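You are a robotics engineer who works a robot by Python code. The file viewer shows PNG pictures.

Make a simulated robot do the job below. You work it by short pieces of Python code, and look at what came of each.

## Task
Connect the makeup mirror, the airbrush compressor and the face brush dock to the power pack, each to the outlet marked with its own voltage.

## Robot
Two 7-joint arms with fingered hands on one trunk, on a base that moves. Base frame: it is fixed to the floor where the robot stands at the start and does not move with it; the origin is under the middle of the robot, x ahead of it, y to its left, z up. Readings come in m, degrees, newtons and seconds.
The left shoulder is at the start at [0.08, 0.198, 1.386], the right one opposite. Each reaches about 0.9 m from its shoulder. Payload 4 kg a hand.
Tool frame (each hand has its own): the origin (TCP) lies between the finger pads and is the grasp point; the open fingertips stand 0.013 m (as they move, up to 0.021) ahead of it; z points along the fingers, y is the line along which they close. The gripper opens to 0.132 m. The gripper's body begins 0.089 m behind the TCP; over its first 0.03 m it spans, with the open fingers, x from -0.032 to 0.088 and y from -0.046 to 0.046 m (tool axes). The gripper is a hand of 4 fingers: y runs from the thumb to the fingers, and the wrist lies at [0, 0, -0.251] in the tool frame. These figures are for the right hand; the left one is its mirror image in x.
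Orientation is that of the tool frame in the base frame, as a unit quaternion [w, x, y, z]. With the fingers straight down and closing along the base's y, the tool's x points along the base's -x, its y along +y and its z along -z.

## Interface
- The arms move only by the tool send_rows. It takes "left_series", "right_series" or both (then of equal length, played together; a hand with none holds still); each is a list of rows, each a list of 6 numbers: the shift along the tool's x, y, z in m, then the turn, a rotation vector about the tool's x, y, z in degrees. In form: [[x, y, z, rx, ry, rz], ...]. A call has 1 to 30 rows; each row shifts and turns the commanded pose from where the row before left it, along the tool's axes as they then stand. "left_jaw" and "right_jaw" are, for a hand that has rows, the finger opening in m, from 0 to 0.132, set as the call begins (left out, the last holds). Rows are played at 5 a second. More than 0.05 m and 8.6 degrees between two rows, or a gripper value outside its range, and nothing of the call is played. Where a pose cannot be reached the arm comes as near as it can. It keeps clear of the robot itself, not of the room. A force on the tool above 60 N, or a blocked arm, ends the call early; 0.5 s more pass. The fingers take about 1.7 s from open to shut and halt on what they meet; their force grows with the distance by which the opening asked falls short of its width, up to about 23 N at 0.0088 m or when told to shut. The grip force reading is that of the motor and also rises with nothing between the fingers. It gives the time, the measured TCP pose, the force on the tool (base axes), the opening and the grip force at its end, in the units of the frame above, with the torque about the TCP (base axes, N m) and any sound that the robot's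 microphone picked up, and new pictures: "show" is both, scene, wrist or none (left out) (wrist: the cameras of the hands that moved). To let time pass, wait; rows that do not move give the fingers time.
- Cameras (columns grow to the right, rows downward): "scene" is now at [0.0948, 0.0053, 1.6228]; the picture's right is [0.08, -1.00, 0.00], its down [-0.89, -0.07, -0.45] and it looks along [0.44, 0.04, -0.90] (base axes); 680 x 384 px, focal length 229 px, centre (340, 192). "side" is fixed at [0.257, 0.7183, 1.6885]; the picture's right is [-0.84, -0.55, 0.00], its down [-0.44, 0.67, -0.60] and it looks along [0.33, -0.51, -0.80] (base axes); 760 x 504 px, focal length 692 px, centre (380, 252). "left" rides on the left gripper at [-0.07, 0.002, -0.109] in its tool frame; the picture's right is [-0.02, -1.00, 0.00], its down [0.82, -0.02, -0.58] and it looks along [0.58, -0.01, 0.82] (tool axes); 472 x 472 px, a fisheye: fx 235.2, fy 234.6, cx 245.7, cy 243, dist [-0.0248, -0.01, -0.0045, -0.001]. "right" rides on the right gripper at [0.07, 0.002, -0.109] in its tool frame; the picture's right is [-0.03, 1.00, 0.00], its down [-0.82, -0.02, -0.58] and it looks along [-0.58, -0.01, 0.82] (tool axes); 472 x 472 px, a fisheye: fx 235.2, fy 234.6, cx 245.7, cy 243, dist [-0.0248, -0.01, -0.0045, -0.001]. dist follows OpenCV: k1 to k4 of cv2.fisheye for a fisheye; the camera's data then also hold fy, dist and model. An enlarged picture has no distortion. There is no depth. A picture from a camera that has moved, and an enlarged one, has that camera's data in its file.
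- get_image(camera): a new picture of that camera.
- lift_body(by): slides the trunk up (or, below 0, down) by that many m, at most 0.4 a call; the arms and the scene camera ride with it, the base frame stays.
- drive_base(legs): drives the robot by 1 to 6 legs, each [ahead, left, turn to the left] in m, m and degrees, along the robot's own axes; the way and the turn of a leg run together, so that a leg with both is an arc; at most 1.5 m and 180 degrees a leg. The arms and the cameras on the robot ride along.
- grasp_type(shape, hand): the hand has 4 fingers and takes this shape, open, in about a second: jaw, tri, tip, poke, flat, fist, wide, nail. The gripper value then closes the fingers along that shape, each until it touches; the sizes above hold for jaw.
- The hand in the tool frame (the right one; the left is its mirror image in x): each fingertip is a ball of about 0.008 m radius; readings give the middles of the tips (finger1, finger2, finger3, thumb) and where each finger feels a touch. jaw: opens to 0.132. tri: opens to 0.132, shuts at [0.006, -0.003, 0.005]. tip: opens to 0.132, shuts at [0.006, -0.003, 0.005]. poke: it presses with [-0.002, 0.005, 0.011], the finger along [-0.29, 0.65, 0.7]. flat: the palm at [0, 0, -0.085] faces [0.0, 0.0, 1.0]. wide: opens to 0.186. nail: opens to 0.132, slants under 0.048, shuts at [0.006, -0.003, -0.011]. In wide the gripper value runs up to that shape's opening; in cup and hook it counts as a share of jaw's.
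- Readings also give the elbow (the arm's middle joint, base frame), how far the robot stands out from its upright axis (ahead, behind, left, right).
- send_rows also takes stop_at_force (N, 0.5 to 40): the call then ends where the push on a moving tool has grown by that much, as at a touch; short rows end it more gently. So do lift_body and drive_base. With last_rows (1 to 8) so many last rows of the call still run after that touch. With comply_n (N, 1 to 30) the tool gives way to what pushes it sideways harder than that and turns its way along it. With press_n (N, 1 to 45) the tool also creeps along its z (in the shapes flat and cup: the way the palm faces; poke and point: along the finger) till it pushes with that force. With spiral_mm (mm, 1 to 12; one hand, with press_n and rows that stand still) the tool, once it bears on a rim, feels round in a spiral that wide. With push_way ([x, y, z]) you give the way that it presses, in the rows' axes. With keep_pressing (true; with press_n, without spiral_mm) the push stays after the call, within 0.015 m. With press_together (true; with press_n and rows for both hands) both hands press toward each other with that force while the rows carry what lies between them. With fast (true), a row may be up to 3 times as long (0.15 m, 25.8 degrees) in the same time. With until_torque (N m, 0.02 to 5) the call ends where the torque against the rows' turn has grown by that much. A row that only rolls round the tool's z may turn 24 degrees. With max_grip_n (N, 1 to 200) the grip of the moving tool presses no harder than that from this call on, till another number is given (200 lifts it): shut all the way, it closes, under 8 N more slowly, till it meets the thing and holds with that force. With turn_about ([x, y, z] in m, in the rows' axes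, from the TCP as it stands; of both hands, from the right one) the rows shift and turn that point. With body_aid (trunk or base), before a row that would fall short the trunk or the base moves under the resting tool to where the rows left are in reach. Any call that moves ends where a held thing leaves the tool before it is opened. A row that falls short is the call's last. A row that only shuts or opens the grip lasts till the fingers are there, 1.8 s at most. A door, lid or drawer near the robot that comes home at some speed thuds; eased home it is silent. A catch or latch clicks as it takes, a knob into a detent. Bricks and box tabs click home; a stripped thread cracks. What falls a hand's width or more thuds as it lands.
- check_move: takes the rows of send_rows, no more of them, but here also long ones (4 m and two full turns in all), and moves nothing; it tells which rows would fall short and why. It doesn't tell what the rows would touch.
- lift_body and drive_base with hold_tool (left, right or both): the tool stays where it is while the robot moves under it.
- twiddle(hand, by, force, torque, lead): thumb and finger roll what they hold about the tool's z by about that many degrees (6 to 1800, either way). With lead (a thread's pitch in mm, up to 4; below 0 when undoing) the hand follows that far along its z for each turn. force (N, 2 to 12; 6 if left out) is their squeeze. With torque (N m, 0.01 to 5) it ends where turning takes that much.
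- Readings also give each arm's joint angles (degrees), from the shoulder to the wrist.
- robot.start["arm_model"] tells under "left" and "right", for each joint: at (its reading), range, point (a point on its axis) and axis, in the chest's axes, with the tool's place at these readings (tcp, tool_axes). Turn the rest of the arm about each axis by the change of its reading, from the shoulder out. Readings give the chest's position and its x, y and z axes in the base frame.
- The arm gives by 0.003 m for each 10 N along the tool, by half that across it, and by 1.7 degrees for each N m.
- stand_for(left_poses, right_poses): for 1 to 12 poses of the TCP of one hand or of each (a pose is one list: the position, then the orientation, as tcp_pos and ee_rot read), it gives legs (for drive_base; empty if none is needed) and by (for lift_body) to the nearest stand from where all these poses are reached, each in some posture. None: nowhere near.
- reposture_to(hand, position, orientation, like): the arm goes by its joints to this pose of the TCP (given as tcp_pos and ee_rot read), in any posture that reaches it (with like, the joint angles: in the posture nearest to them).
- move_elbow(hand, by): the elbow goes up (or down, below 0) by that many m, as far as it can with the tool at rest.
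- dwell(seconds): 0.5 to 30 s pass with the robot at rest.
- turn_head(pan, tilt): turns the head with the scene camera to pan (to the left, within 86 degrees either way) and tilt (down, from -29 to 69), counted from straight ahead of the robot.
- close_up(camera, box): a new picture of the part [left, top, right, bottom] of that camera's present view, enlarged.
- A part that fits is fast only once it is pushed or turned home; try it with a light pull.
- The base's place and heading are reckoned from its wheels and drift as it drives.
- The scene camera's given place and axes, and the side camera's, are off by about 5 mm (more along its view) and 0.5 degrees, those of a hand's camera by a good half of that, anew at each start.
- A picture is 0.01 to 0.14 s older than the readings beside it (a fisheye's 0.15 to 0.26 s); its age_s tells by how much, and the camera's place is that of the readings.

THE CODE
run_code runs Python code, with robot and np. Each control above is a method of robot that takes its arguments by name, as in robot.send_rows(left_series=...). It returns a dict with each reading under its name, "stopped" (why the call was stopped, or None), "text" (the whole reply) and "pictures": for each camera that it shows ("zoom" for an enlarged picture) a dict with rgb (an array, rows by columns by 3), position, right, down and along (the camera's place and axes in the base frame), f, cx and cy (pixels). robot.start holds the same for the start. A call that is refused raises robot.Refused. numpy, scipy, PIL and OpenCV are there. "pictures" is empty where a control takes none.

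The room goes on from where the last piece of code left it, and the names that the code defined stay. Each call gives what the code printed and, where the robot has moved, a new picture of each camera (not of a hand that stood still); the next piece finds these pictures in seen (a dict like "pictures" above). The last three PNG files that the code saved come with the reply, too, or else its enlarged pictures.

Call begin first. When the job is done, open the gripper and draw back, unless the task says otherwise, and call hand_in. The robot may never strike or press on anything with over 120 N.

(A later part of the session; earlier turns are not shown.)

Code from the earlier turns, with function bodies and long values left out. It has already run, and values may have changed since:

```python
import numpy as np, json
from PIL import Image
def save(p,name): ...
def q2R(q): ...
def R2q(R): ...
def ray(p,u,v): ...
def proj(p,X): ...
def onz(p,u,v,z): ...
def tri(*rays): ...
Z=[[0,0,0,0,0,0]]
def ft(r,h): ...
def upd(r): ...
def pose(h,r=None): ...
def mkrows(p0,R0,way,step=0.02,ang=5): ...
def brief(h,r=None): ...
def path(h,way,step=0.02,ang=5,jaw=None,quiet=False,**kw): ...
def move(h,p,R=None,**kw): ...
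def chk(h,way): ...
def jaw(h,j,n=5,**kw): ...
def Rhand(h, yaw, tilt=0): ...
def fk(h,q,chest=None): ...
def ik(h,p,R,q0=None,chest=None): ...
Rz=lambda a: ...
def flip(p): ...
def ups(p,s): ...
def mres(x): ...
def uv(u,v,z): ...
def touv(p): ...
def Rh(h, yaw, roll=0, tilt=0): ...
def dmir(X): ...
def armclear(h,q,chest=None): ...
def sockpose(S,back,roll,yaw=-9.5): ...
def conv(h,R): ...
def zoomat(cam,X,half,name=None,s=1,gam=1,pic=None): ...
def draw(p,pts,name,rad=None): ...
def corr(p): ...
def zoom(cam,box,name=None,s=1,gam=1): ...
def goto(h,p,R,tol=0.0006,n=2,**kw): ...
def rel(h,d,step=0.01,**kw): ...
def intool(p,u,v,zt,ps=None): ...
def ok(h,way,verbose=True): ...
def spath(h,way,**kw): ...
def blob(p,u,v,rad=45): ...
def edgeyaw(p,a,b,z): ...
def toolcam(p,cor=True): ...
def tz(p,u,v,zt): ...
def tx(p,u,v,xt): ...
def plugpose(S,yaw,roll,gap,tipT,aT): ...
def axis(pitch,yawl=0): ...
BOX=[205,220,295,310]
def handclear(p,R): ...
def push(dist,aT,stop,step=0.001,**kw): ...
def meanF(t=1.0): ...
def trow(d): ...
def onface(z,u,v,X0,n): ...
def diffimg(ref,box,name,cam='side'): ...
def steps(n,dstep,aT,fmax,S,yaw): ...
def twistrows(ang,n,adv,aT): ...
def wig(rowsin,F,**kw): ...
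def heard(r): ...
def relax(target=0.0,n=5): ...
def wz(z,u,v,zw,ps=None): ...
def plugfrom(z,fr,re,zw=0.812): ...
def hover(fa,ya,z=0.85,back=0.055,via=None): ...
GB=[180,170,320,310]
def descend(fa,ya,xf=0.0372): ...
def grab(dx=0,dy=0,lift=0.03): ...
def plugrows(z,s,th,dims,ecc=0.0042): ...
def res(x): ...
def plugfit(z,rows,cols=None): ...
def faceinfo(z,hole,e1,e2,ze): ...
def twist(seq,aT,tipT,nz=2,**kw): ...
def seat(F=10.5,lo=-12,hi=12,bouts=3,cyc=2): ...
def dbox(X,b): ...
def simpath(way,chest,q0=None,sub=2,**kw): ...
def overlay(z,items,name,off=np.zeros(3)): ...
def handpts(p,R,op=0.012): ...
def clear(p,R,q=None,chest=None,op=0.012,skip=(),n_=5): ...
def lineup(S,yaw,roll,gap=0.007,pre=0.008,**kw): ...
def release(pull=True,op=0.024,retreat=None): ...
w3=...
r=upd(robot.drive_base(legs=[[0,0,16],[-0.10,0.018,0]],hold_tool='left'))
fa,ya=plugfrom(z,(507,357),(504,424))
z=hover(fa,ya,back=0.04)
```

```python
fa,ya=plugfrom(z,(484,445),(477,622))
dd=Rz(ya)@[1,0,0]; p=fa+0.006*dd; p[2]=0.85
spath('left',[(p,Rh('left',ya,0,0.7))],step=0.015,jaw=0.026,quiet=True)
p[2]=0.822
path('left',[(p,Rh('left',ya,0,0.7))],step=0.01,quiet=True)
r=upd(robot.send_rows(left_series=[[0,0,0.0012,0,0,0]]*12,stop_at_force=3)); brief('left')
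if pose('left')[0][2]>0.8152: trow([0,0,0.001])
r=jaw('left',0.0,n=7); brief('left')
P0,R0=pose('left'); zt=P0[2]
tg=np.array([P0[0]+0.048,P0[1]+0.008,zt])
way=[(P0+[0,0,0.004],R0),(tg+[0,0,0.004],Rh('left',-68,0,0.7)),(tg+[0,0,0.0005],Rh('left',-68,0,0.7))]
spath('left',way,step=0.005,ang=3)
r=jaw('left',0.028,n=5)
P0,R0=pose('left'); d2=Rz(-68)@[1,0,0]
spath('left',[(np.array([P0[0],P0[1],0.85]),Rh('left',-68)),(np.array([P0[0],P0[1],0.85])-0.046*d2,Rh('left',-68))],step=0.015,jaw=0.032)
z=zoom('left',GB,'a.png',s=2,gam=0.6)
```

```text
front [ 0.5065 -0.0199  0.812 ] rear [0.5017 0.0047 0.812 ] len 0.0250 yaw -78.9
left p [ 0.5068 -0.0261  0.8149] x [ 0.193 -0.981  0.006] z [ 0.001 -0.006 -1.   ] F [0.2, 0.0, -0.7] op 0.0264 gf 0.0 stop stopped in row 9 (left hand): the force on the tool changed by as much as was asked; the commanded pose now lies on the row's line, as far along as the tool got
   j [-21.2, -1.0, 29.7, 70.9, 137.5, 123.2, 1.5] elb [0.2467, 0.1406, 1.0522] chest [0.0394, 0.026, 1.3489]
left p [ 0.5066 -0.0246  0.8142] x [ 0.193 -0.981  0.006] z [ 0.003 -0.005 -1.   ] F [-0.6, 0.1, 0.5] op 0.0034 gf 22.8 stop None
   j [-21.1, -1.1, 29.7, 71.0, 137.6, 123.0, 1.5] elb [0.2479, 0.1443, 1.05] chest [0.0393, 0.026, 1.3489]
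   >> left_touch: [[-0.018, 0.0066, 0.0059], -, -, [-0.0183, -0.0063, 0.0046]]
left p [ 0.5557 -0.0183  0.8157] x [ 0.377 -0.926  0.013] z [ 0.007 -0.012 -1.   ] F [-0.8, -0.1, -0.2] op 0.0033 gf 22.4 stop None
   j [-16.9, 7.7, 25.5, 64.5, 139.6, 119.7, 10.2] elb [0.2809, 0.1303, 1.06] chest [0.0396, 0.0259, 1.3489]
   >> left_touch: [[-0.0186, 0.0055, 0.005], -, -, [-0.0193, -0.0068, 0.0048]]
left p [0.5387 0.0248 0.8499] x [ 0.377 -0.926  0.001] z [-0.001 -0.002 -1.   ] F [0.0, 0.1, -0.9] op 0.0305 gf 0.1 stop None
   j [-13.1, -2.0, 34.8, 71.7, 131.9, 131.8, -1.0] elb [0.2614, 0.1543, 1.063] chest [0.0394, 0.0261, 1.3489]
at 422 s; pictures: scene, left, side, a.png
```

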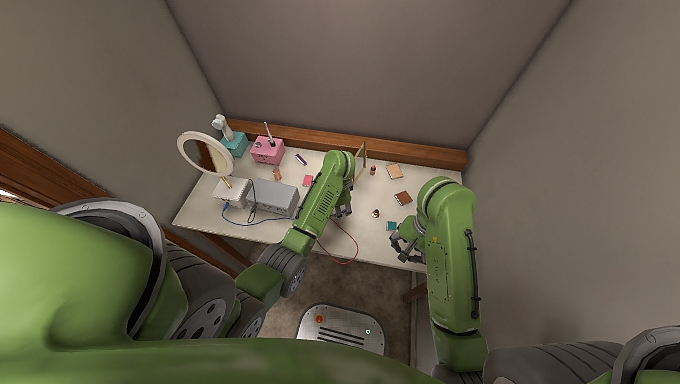

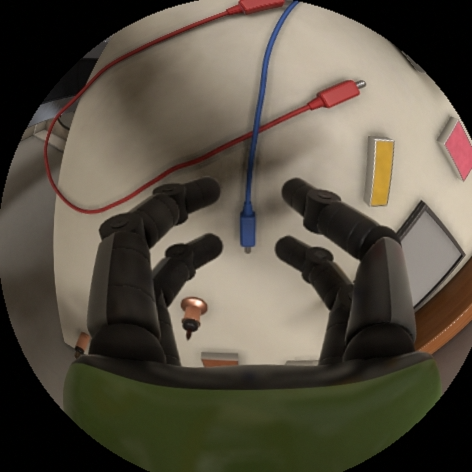

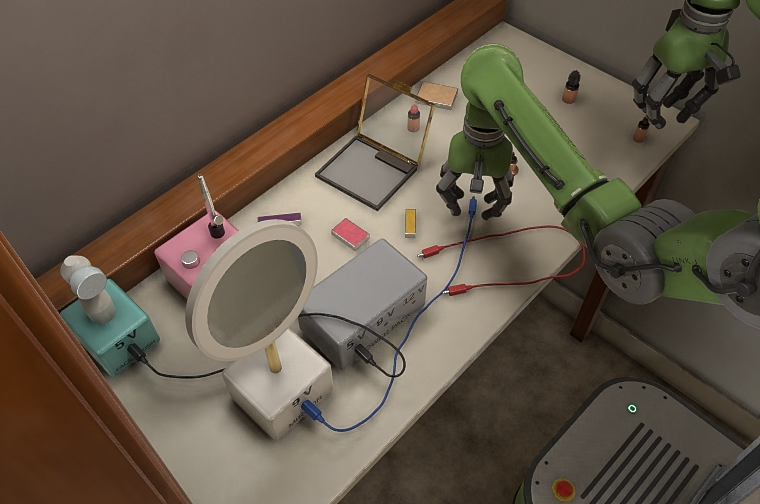

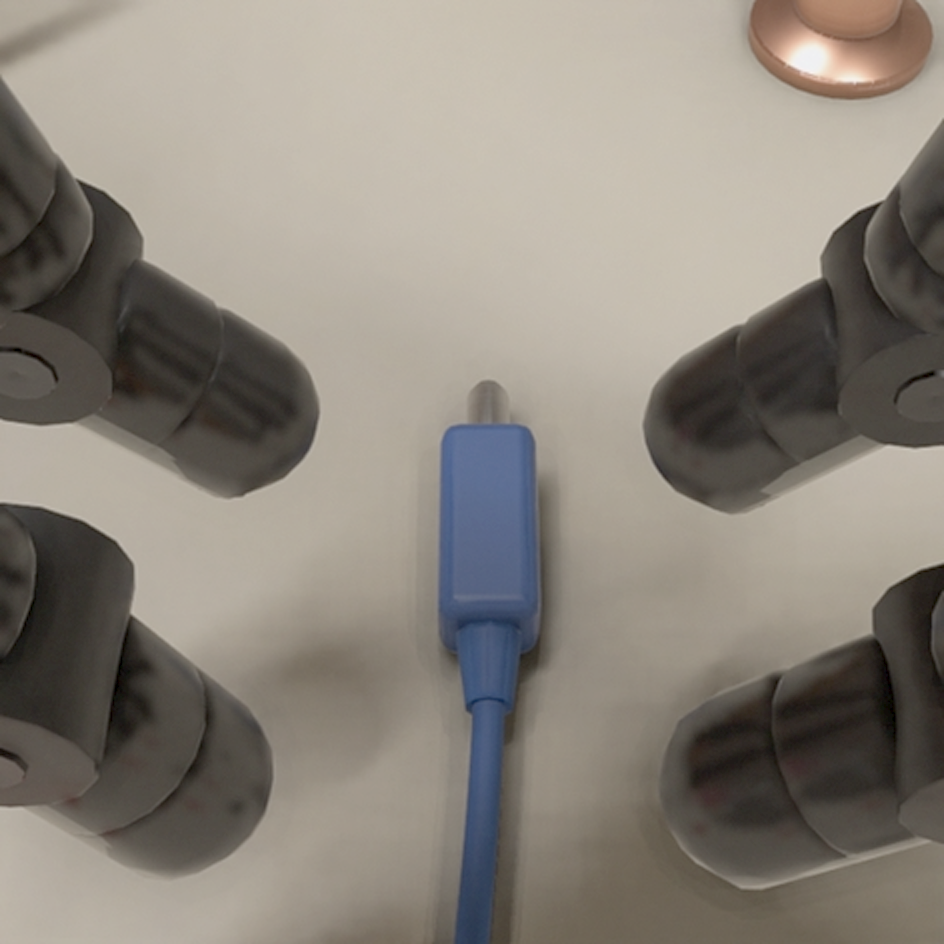

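```python
fa,ya=plugfrom(z,(488,426),(489,603))
z=descend(fa,ya,0.0342)
```

```text
front [ 0.5546 -0.0135  0.812 ] rear [0.5442 0.0096 0.812 ] len 0.0253 yaw -65.8
left p [0.5399 0.0166 0.814 ] x [ 0.405 -0.914 -0.008] z [-0.006  0.006 -1.   ] F [0.4, 0.6, 1.2] op 0.0313 gf 0.0 stop stopped in row 8 (left hand): the force on the tool changed by as much as was asked; the commanded pose now lies on the row's line, as far along as the tool got
   j [-14.0, 1.4, 28.5, 69.2, 136.9, 123.5, 6.9] elb [0.2625, 0.1512, 1.0537] chest [0.0395, 0.0262, 1.3489]
   >> left_touch: [-, [0.0212, 0.0232, 0.0137], -, -]
at 425 s; pictures: scene, left, side, a.png
```

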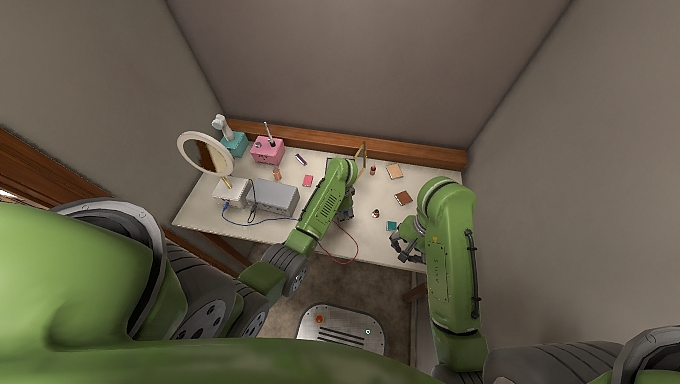

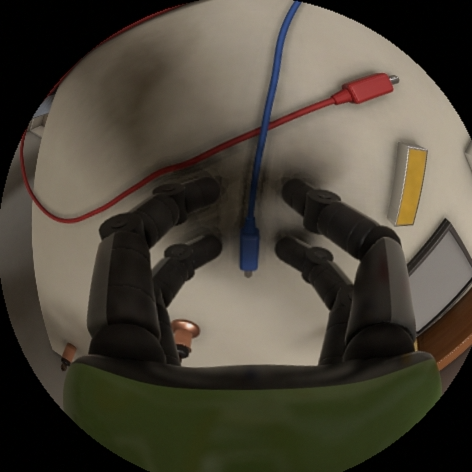

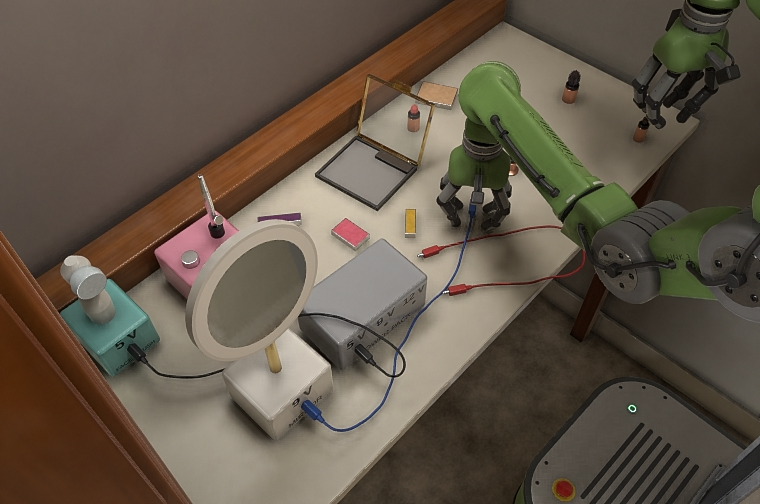

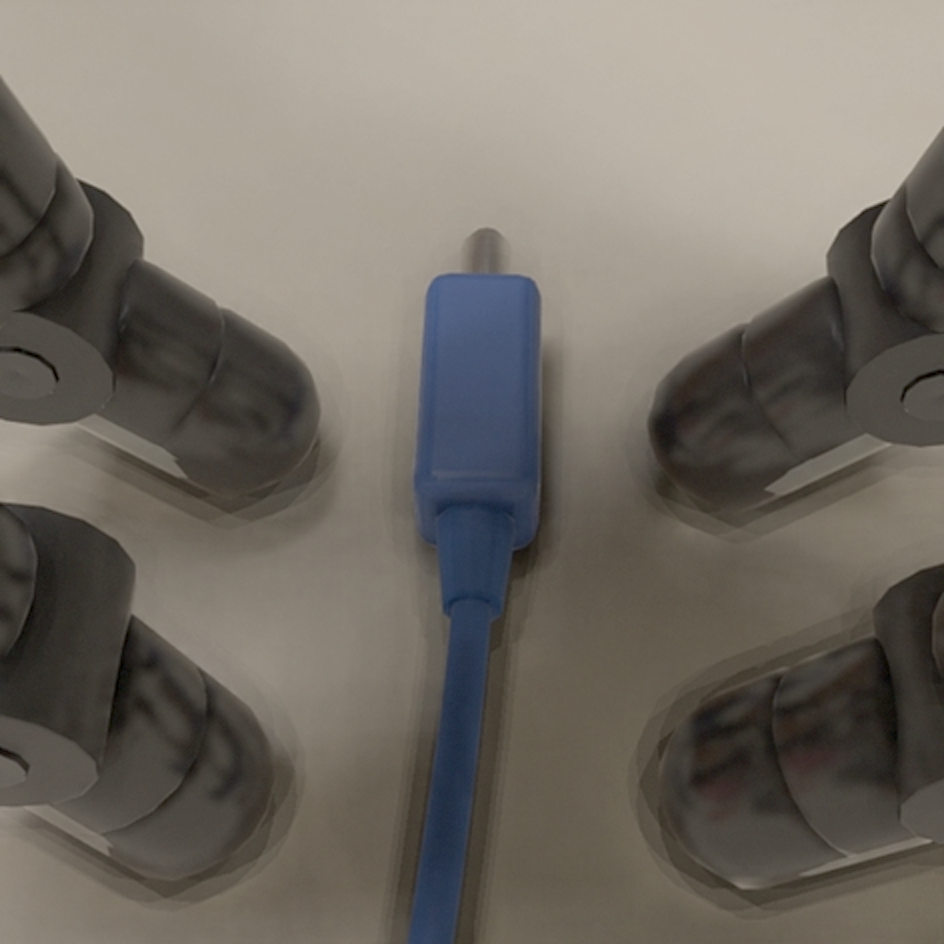

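```python
H4=grab(-0.003)
way=[(np.array([0.525,0.06,0.92]),Rh('left',-65)),(np.array([0.49,0.14,0.98]),Rh('left',-50)),(np.array([0.43,0.18,0.96]),Rh('left',-30)),(np.array([0.425,0.22,0.90]),Rh('left',-14))]
print(ok('left',way))
spath('left',way[:2],step=0.01,ang=4)
zb=zoom('side',[280,200,600,450],'c.png',s=1.5,gam=0.8)
```

```text
left p [0.5392 0.0222 0.8149] x [ 0.405 -0.914 -0.009] z [-0.007  0.007 -1.   ] F [0.0, 0.8, 1.1] op 0.0 gf 23.0 stop None
   j [-13.7, 0.9, 28.7, 69.5, 136.7, 123.7, 6.5] elb [0.2585, 0.1525, 1.0552] chest [0.0394, 0.0261, 1.3489]
   >> left_touch: [-, [0.0178, 0.0052, 0.0052], [0.0193, -0.0071, 0.0037], -]
[[-0.0181, 0.0054, 0.0049], [0.0183, 0.0084, 0.0049], [0.0174, -0.0117, 0.0047], [-0.0185, -0.0023, 0.005]]
left p [0.5384 0.0202 0.844 ] x [ 0.405 -0.914 -0.009] z [-0.007  0.007 -1.   ] F [-0.7, -0.7, -0.6] op 0.0 gf 22.8 stop None
   j [-13.8, -0.7, 33.4, 70.8, 132.2, 130.9, 2.0] elb [0.2617, 0.1514, 1.0639] chest [0.0393, 0.0261, 1.3489]
   >> left_touch: [-, [0.0185, 0.0052, 0.0058], [0.0193, -0.0069, 0.0039], -]
CHECK: left hand would fall short: row 7, 8, 9 (row 7: the arm would meet the robot's body; short by 0.006 m and 2.0 degrees; another posture of the arm reaches the last pose; with body_aid the robot looks for a place from which the rows are in reach)
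left fingertips at the last pose, as now bent (base frame): [[0.406, 0.219, 0.896], [0.44, 0.206, 0.896], [0.445, 0.226, 0.898], [0.408, 0.225, 0.896]]
False
left p [0.4903 0.1397 0.9821] x [ 0.645 -0.764 -0.002] z [-0.002  0.001 -1.   ] F [0.2, -0.7, -1.1] op 0.0 gf 22.9 stop None
   j [1.0, -33.5, 76.7, 72.7, 112.3, 156.7, -16.6] elb [0.2086, 0.195, 1.1327] chest [0.0391, 0.0263, 1.3703]
   >> left_touch: [-, [0.0176, 0.005, 0.0051], [0.0188, -0.0072, 0.0035], -]
at 434 s; pictures: scene, left, side, a.png, c.png
```

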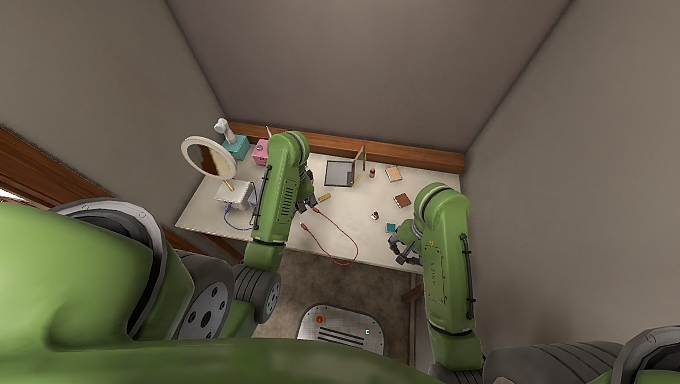

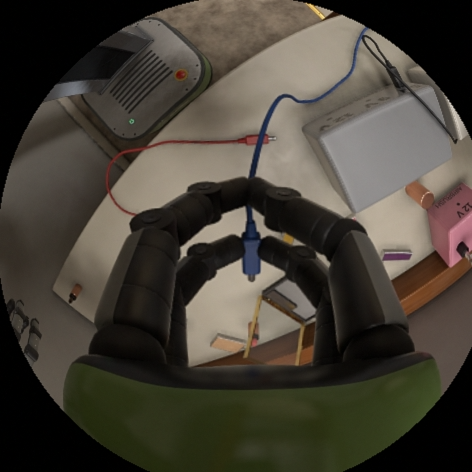

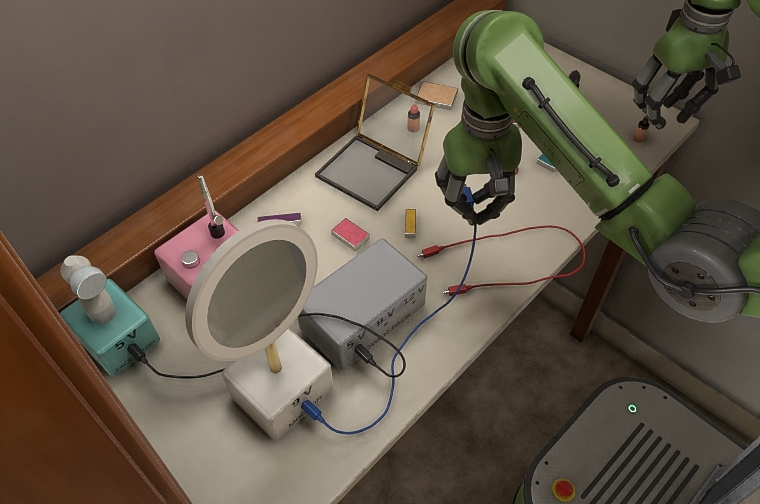

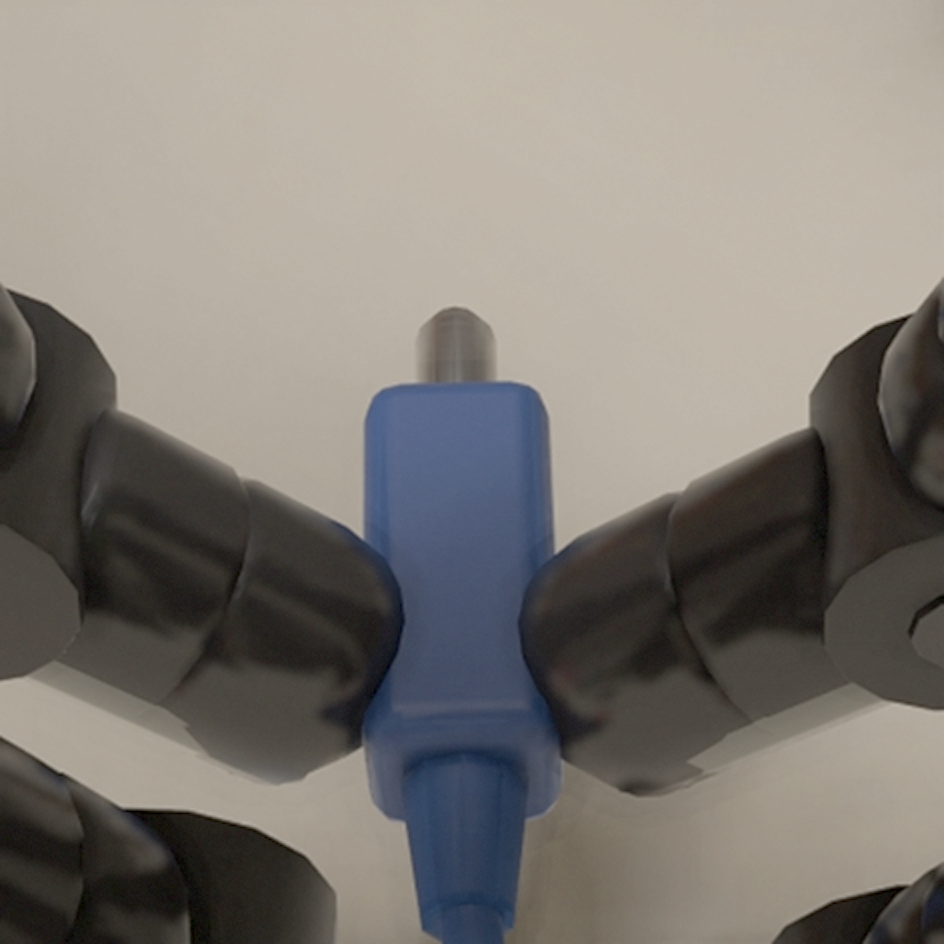

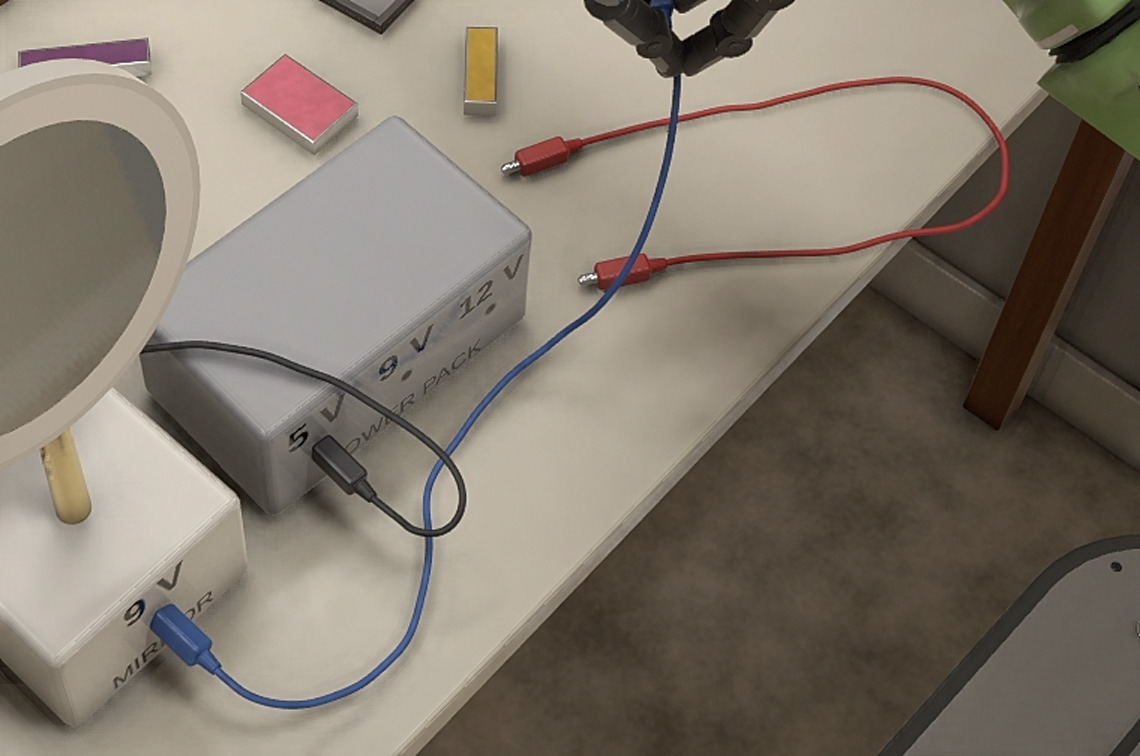

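```python
way=[(np.array([0.455,0.19,0.955]),Rh('left',-25)),(np.array([0.44,0.23,0.89]),Rh('left',-14,5)),(np.array([0.442,0.255,0.853]),Rh('left',-14,10)),(np.array([0.452,0.305,0.849]),Rh('left',-14,10))]
spath('left',way,step=0.008,ang=4)
Vp=zoom('left',[170,210,330,370],'a.png',s=2,gam=0.5)
zb=zoom('side',[280,240,560,460],'c.png',s=1.5,gam=0.8)
z=zoom('left',BOX,'b.png',s=2,gam=0.5)
```

```text
left p [0.4518 0.3061 0.8489] x [ 0.971 -0.239  0.   ] z [ 0.043  0.173 -0.984] F [-0.5, -1.2, 0.6] op 0.0 gf 23.1 stop None
   j [23.6, -27.2, 36.6, 95.3, 127.2, 124.4, 18.9] elb [0.1427, 0.2018, 1.0533] chest [0.0382, 0.0268, 1.3625]
   >> left_touch: [-, [0.018, 0.004, 0.0051], [0.019, -0.0067, 0.004], -]
at 444 s; pictures: scene, left, side, a.png, c.png, b.png
```

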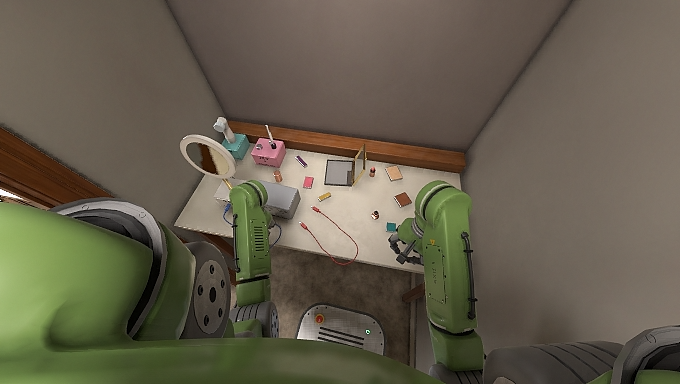

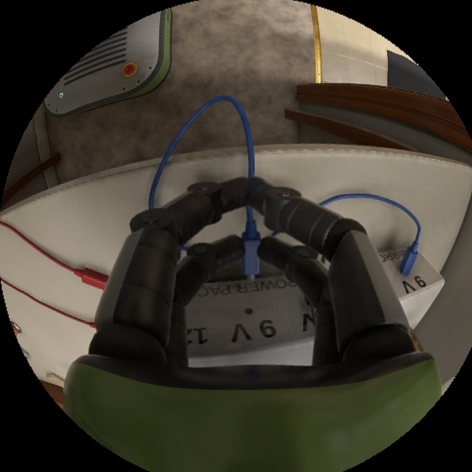

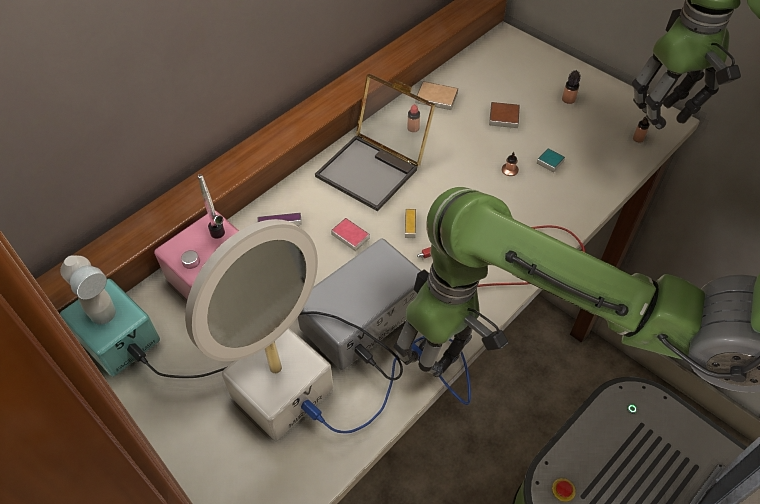

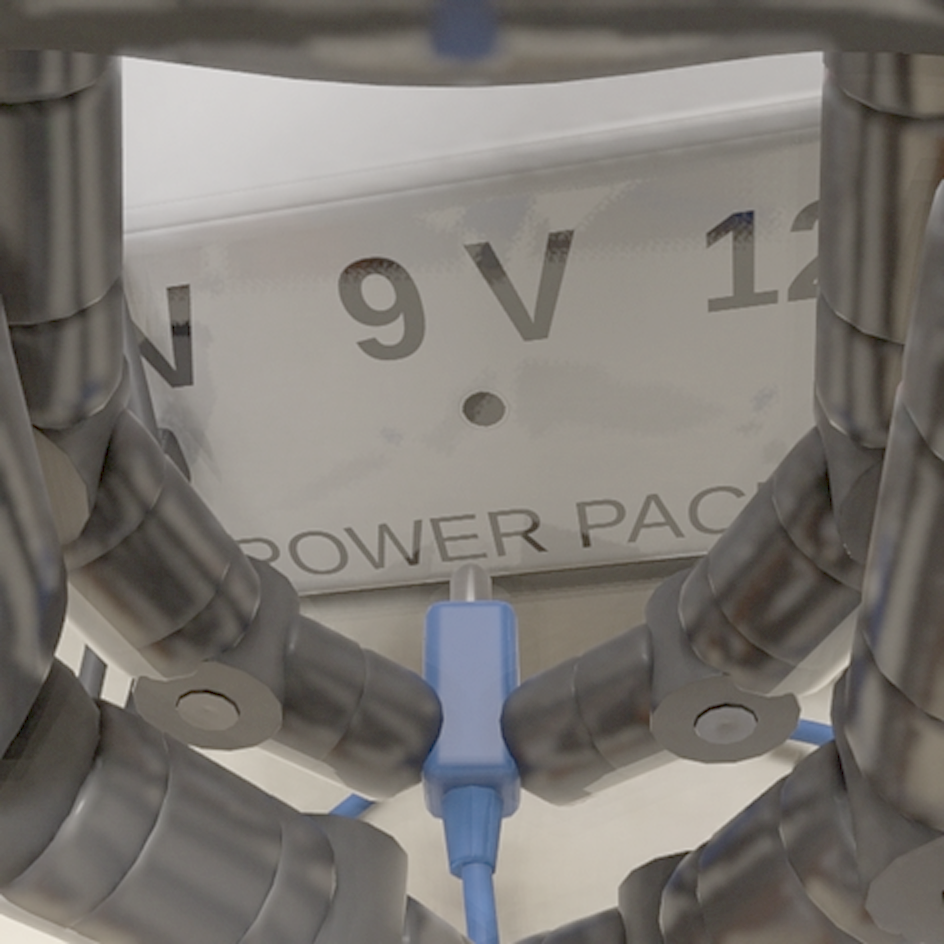

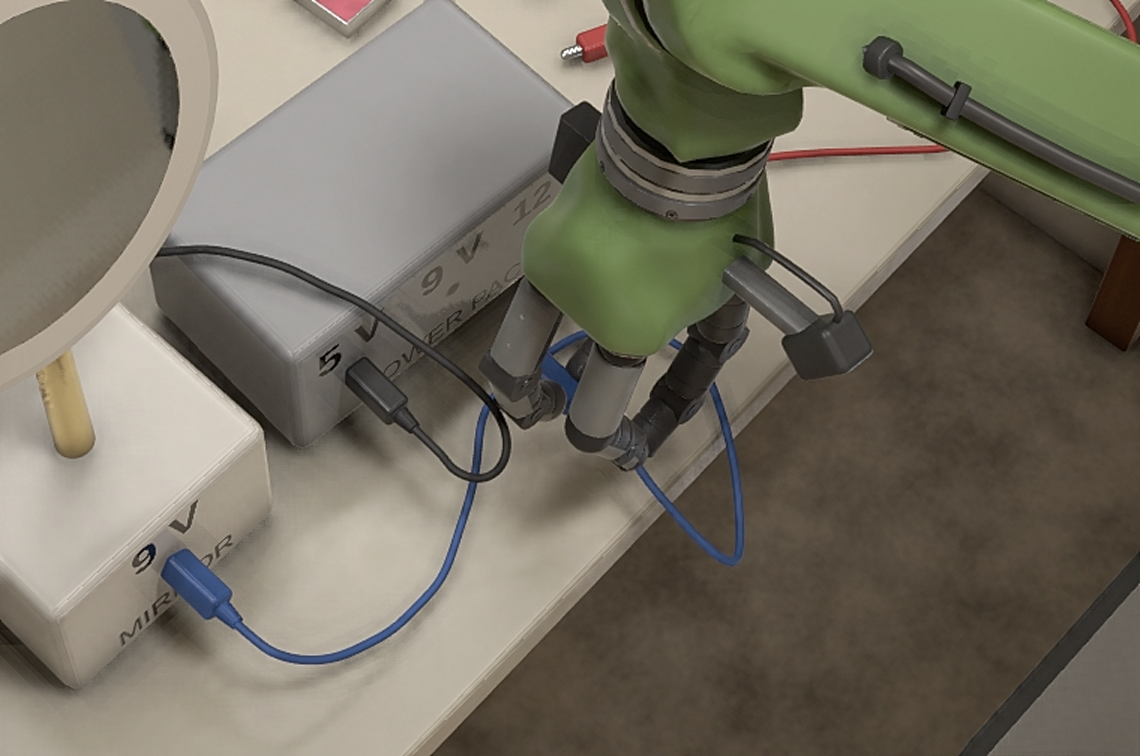

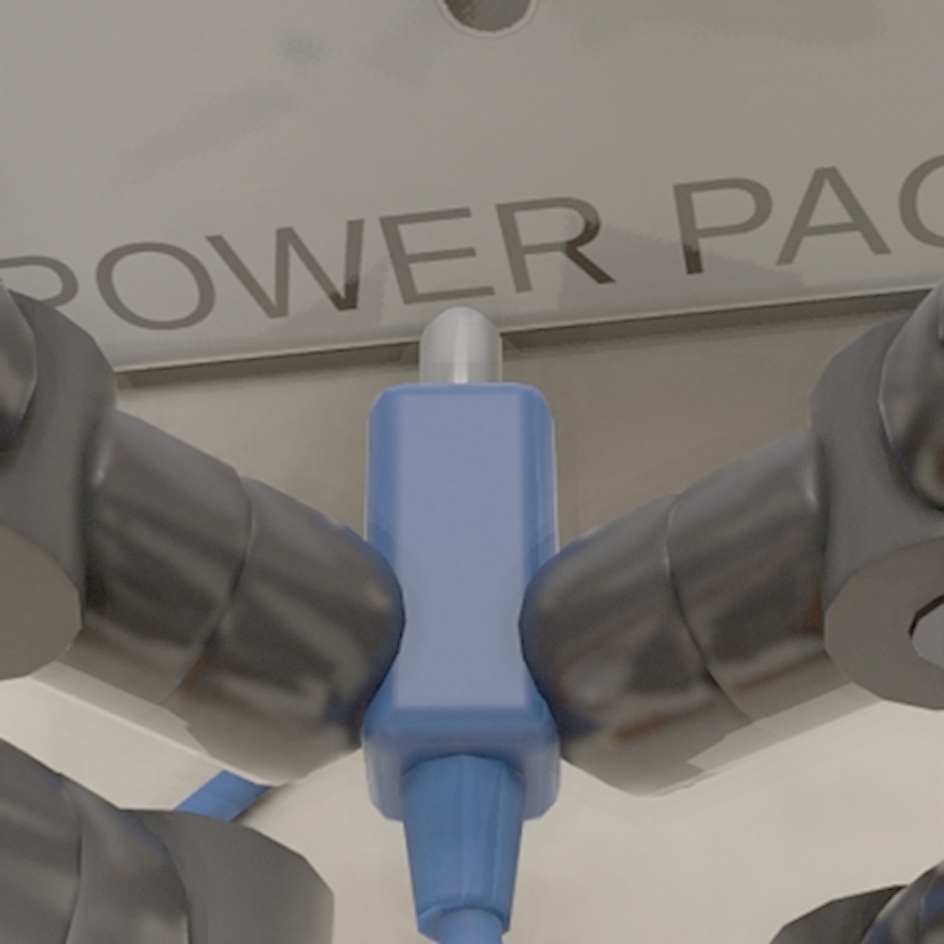

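```python
tipT,aT=plugfit(z,[306,383,819,906],(461,463))
b=blob(Vp,484,408); print(b)
ya1=faceinfo(Vp,b[:2],(305,594),(700,556),0.801)
ya2=faceinfo(Vp,b[:2],(130,233),(815,127),0.873)
S9=wz(Vp,b[0],b[1],0.839); Y9=(ya1+ya2)/2; print(S9,Y9)
z=lineup(S9,Y9,10,gap=0.009,stop_at_force=4)
```

```text
slide 0.0214 pitch -0.5 ecc 0.0042 res [ 0.6 -0.3 -0.9  0.6 -0.2] tip [ 0.0501 -0.0028  0.0084] axis [ 0.9991 -0.0419  0.0085]
(np.float64(482.7970065481759), np.float64(408.19176800748363), np.int32(41), np.int32(33))
yaw -14.9 hole on that plane [0.5385 0.2891 0.8389] hole at z .838 [0.5397 0.2891 0.838 ]
yaw -15.0 hole on that plane [0.5443 0.2888 0.8346] hole at z .838 [0.5397 0.2891 0.838 ]
[0.5384 0.2892 0.839 ] -14.954696397425037
left p [0.4819 0.3003 0.8464] x [ 0.953 -0.303 -0.002] z [ 0.049  0.162 -0.986] F [-0.1, -0.5, 0.4] op 0.0 gf 22.2 stop None
   j [22.3, -22.2, 36.2, 90.4, 127.8, 124.1, 16.7] elb [0.1691, 0.2029, 1.0538] chest [0.0384, 0.0267, 1.3625]
   >> left_touch: [-, [0.0178, 0.006, 0.0055], [0.0189, -0.0074, 0.0041], -]
expected [460.7382 229.8074]
at 450 s; pictures: scene, left, side, a.png
```

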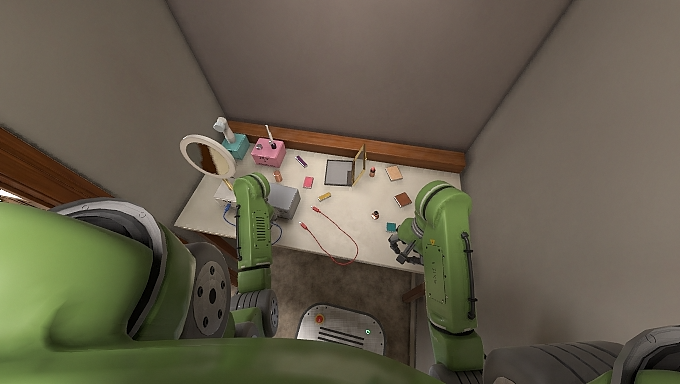

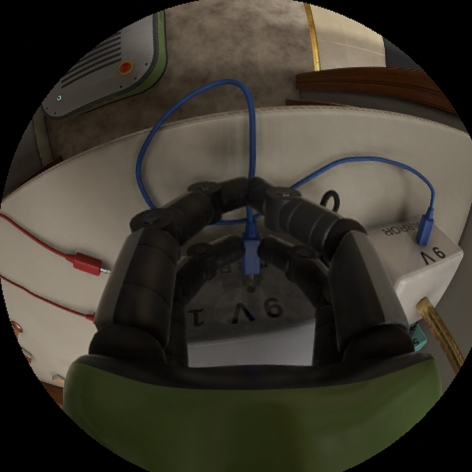

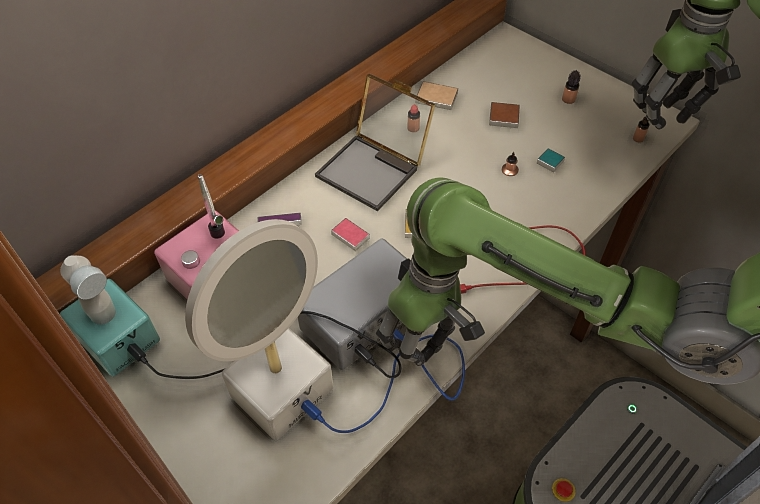

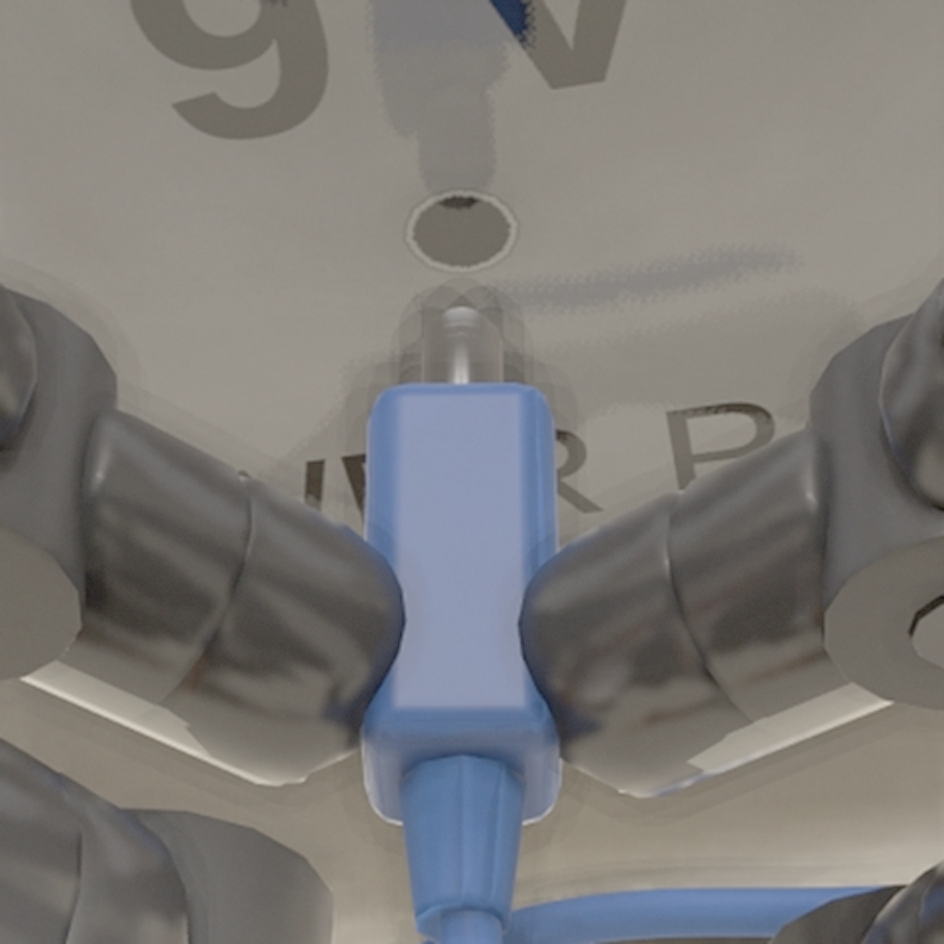

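```python
def nudge(d,name='a.png'):
    upd(robot.send_rows(left_series=[[float(x) for x in d]+[0,0,0]]+Z*5)); return zoom('left',BOX,name,s=2,gam=0.5)
PREF=zoom('side',[290,230,450,390],None)
z=nudge(np.array([0,0,-0.0026])+0.002*aT)
```

```text
at 455 s; pictures: scene, left, side, a.png
```

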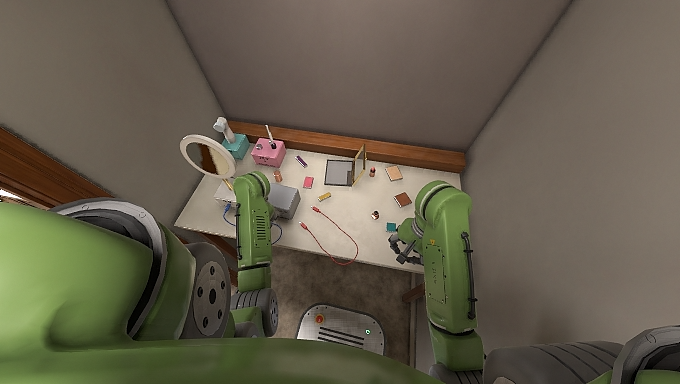

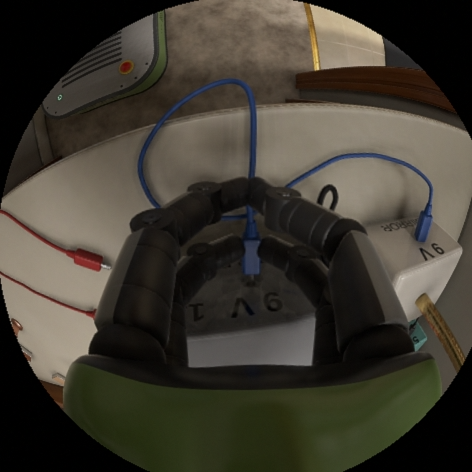

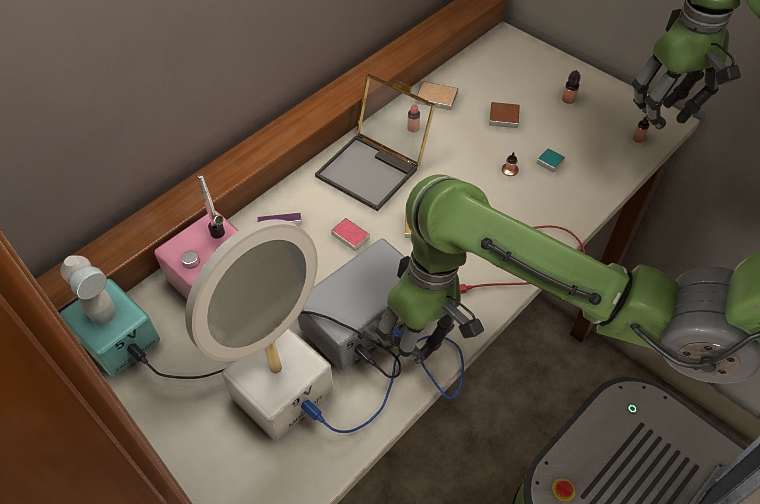

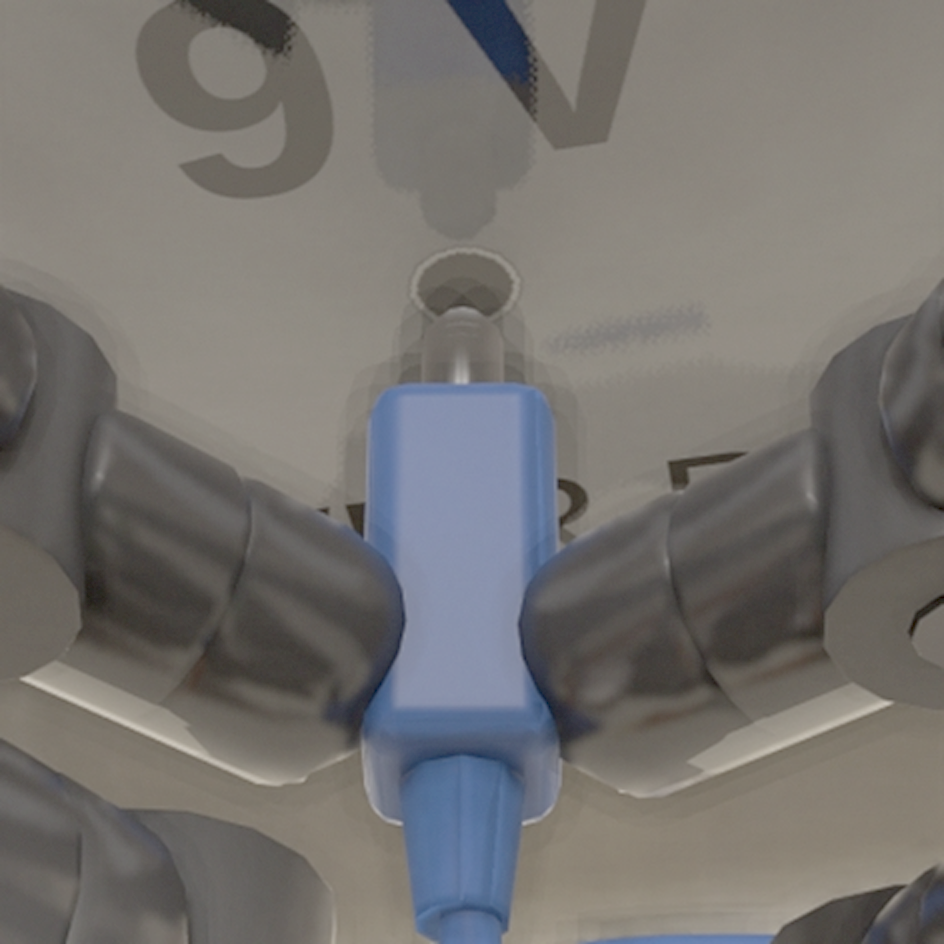

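```python
z=nudge([0,0.0003,0.0013]); brief('left')
```

```text
left p [0.4822 0.3009 0.8482] x [ 0.953 -0.303 -0.002] z [ 0.049  0.162 -0.986] F [-1.2, -0.6, 0.4] op 0.0 gf 23.3 stop None
   j [22.2, -22.0, 36.4, 90.4, 127.6, 124.5, 16.6] elb [0.1711, 0.205, 1.0535] chest [0.0382, 0.0267, 1.3625]
   >> left_touch: [-, [0.0188, 0.0044, 0.0048], [0.0196, -0.0073, 0.0042], -]
at 460 s; pictures: scene, side, a.png
```

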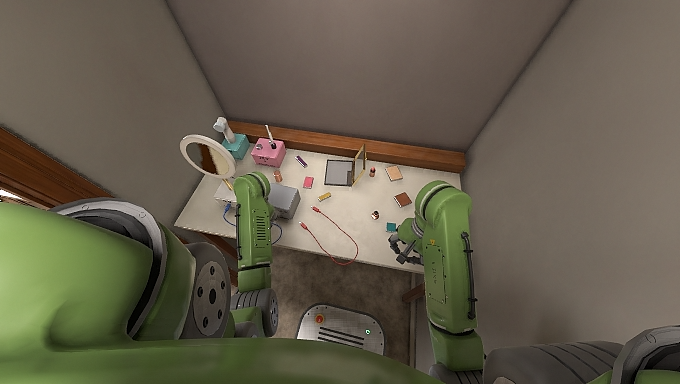

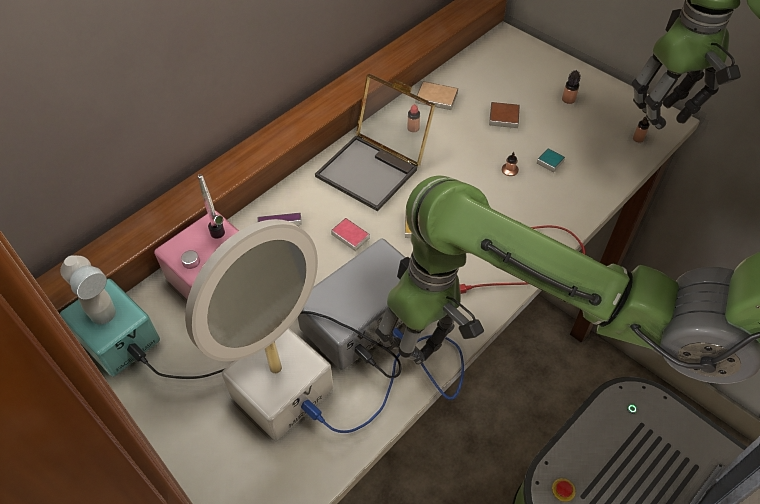

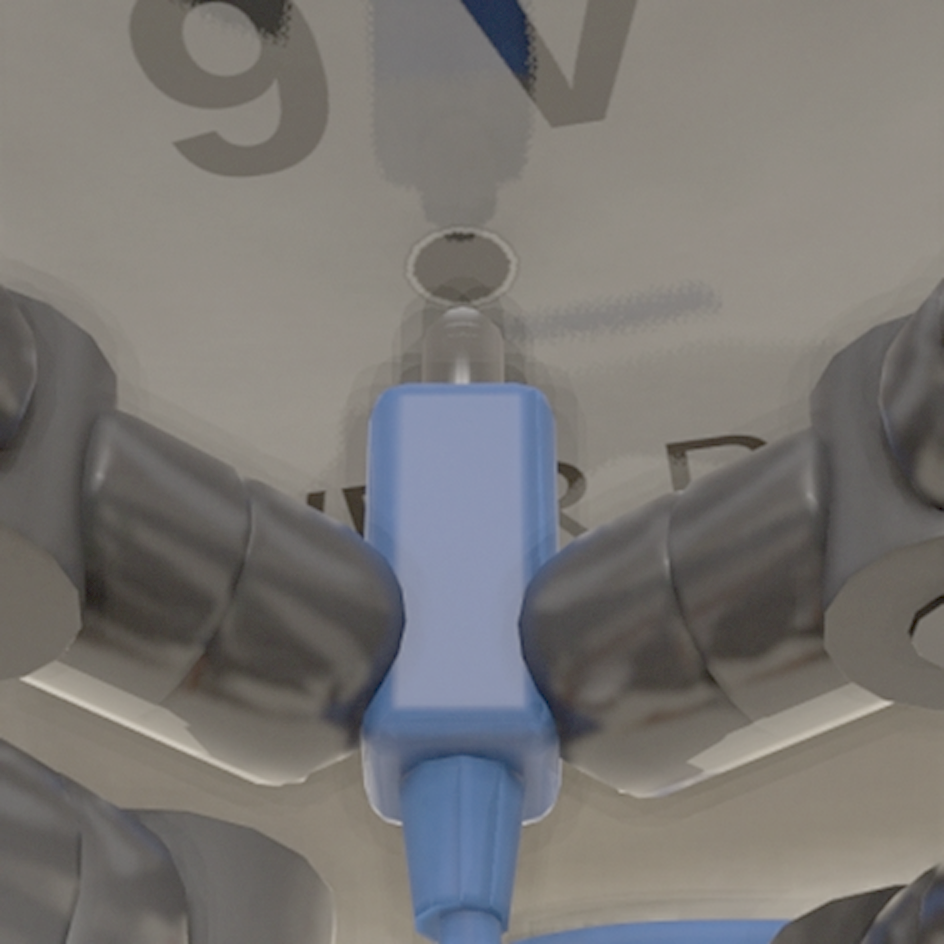

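```python
push(0.013,aT,3.5,step=0.001); meanF()
z=zoom('left',BOX,'a.png',s=2,gam=0.5)
```

```text
moved [ 0.009   0.0005 -0.0014] F tool [-0.2687 -1.1738  0.1004]
left p [0.4906 0.2975 0.8495] x [ 0.954 -0.301 -0.002] z [ 0.049  0.162 -0.986] F [0.1, 1.2, 0.1] op 0.0 gf 23.1 stop stopped in row 11 (left hand): the force on the tool changed by as much as was asked; the commanded pose now lies on the row's line, as far along as the tool got
   j [21.5, -20.7, 36.3, 89.2, 127.3, 124.8, 17.1] elb [0.1781, 0.2064, 1.0511] chest [0.0385, 0.0268, 1.3624]
   >> left_touch: [-, [0.0182, 0.0048, 0.0052], [0.0186, -0.007, 0.0042], -]
mean F tool [ 0.0576 -0.5664  0.3405]
at 467 s; pictures: scene, left, side, a.png
```

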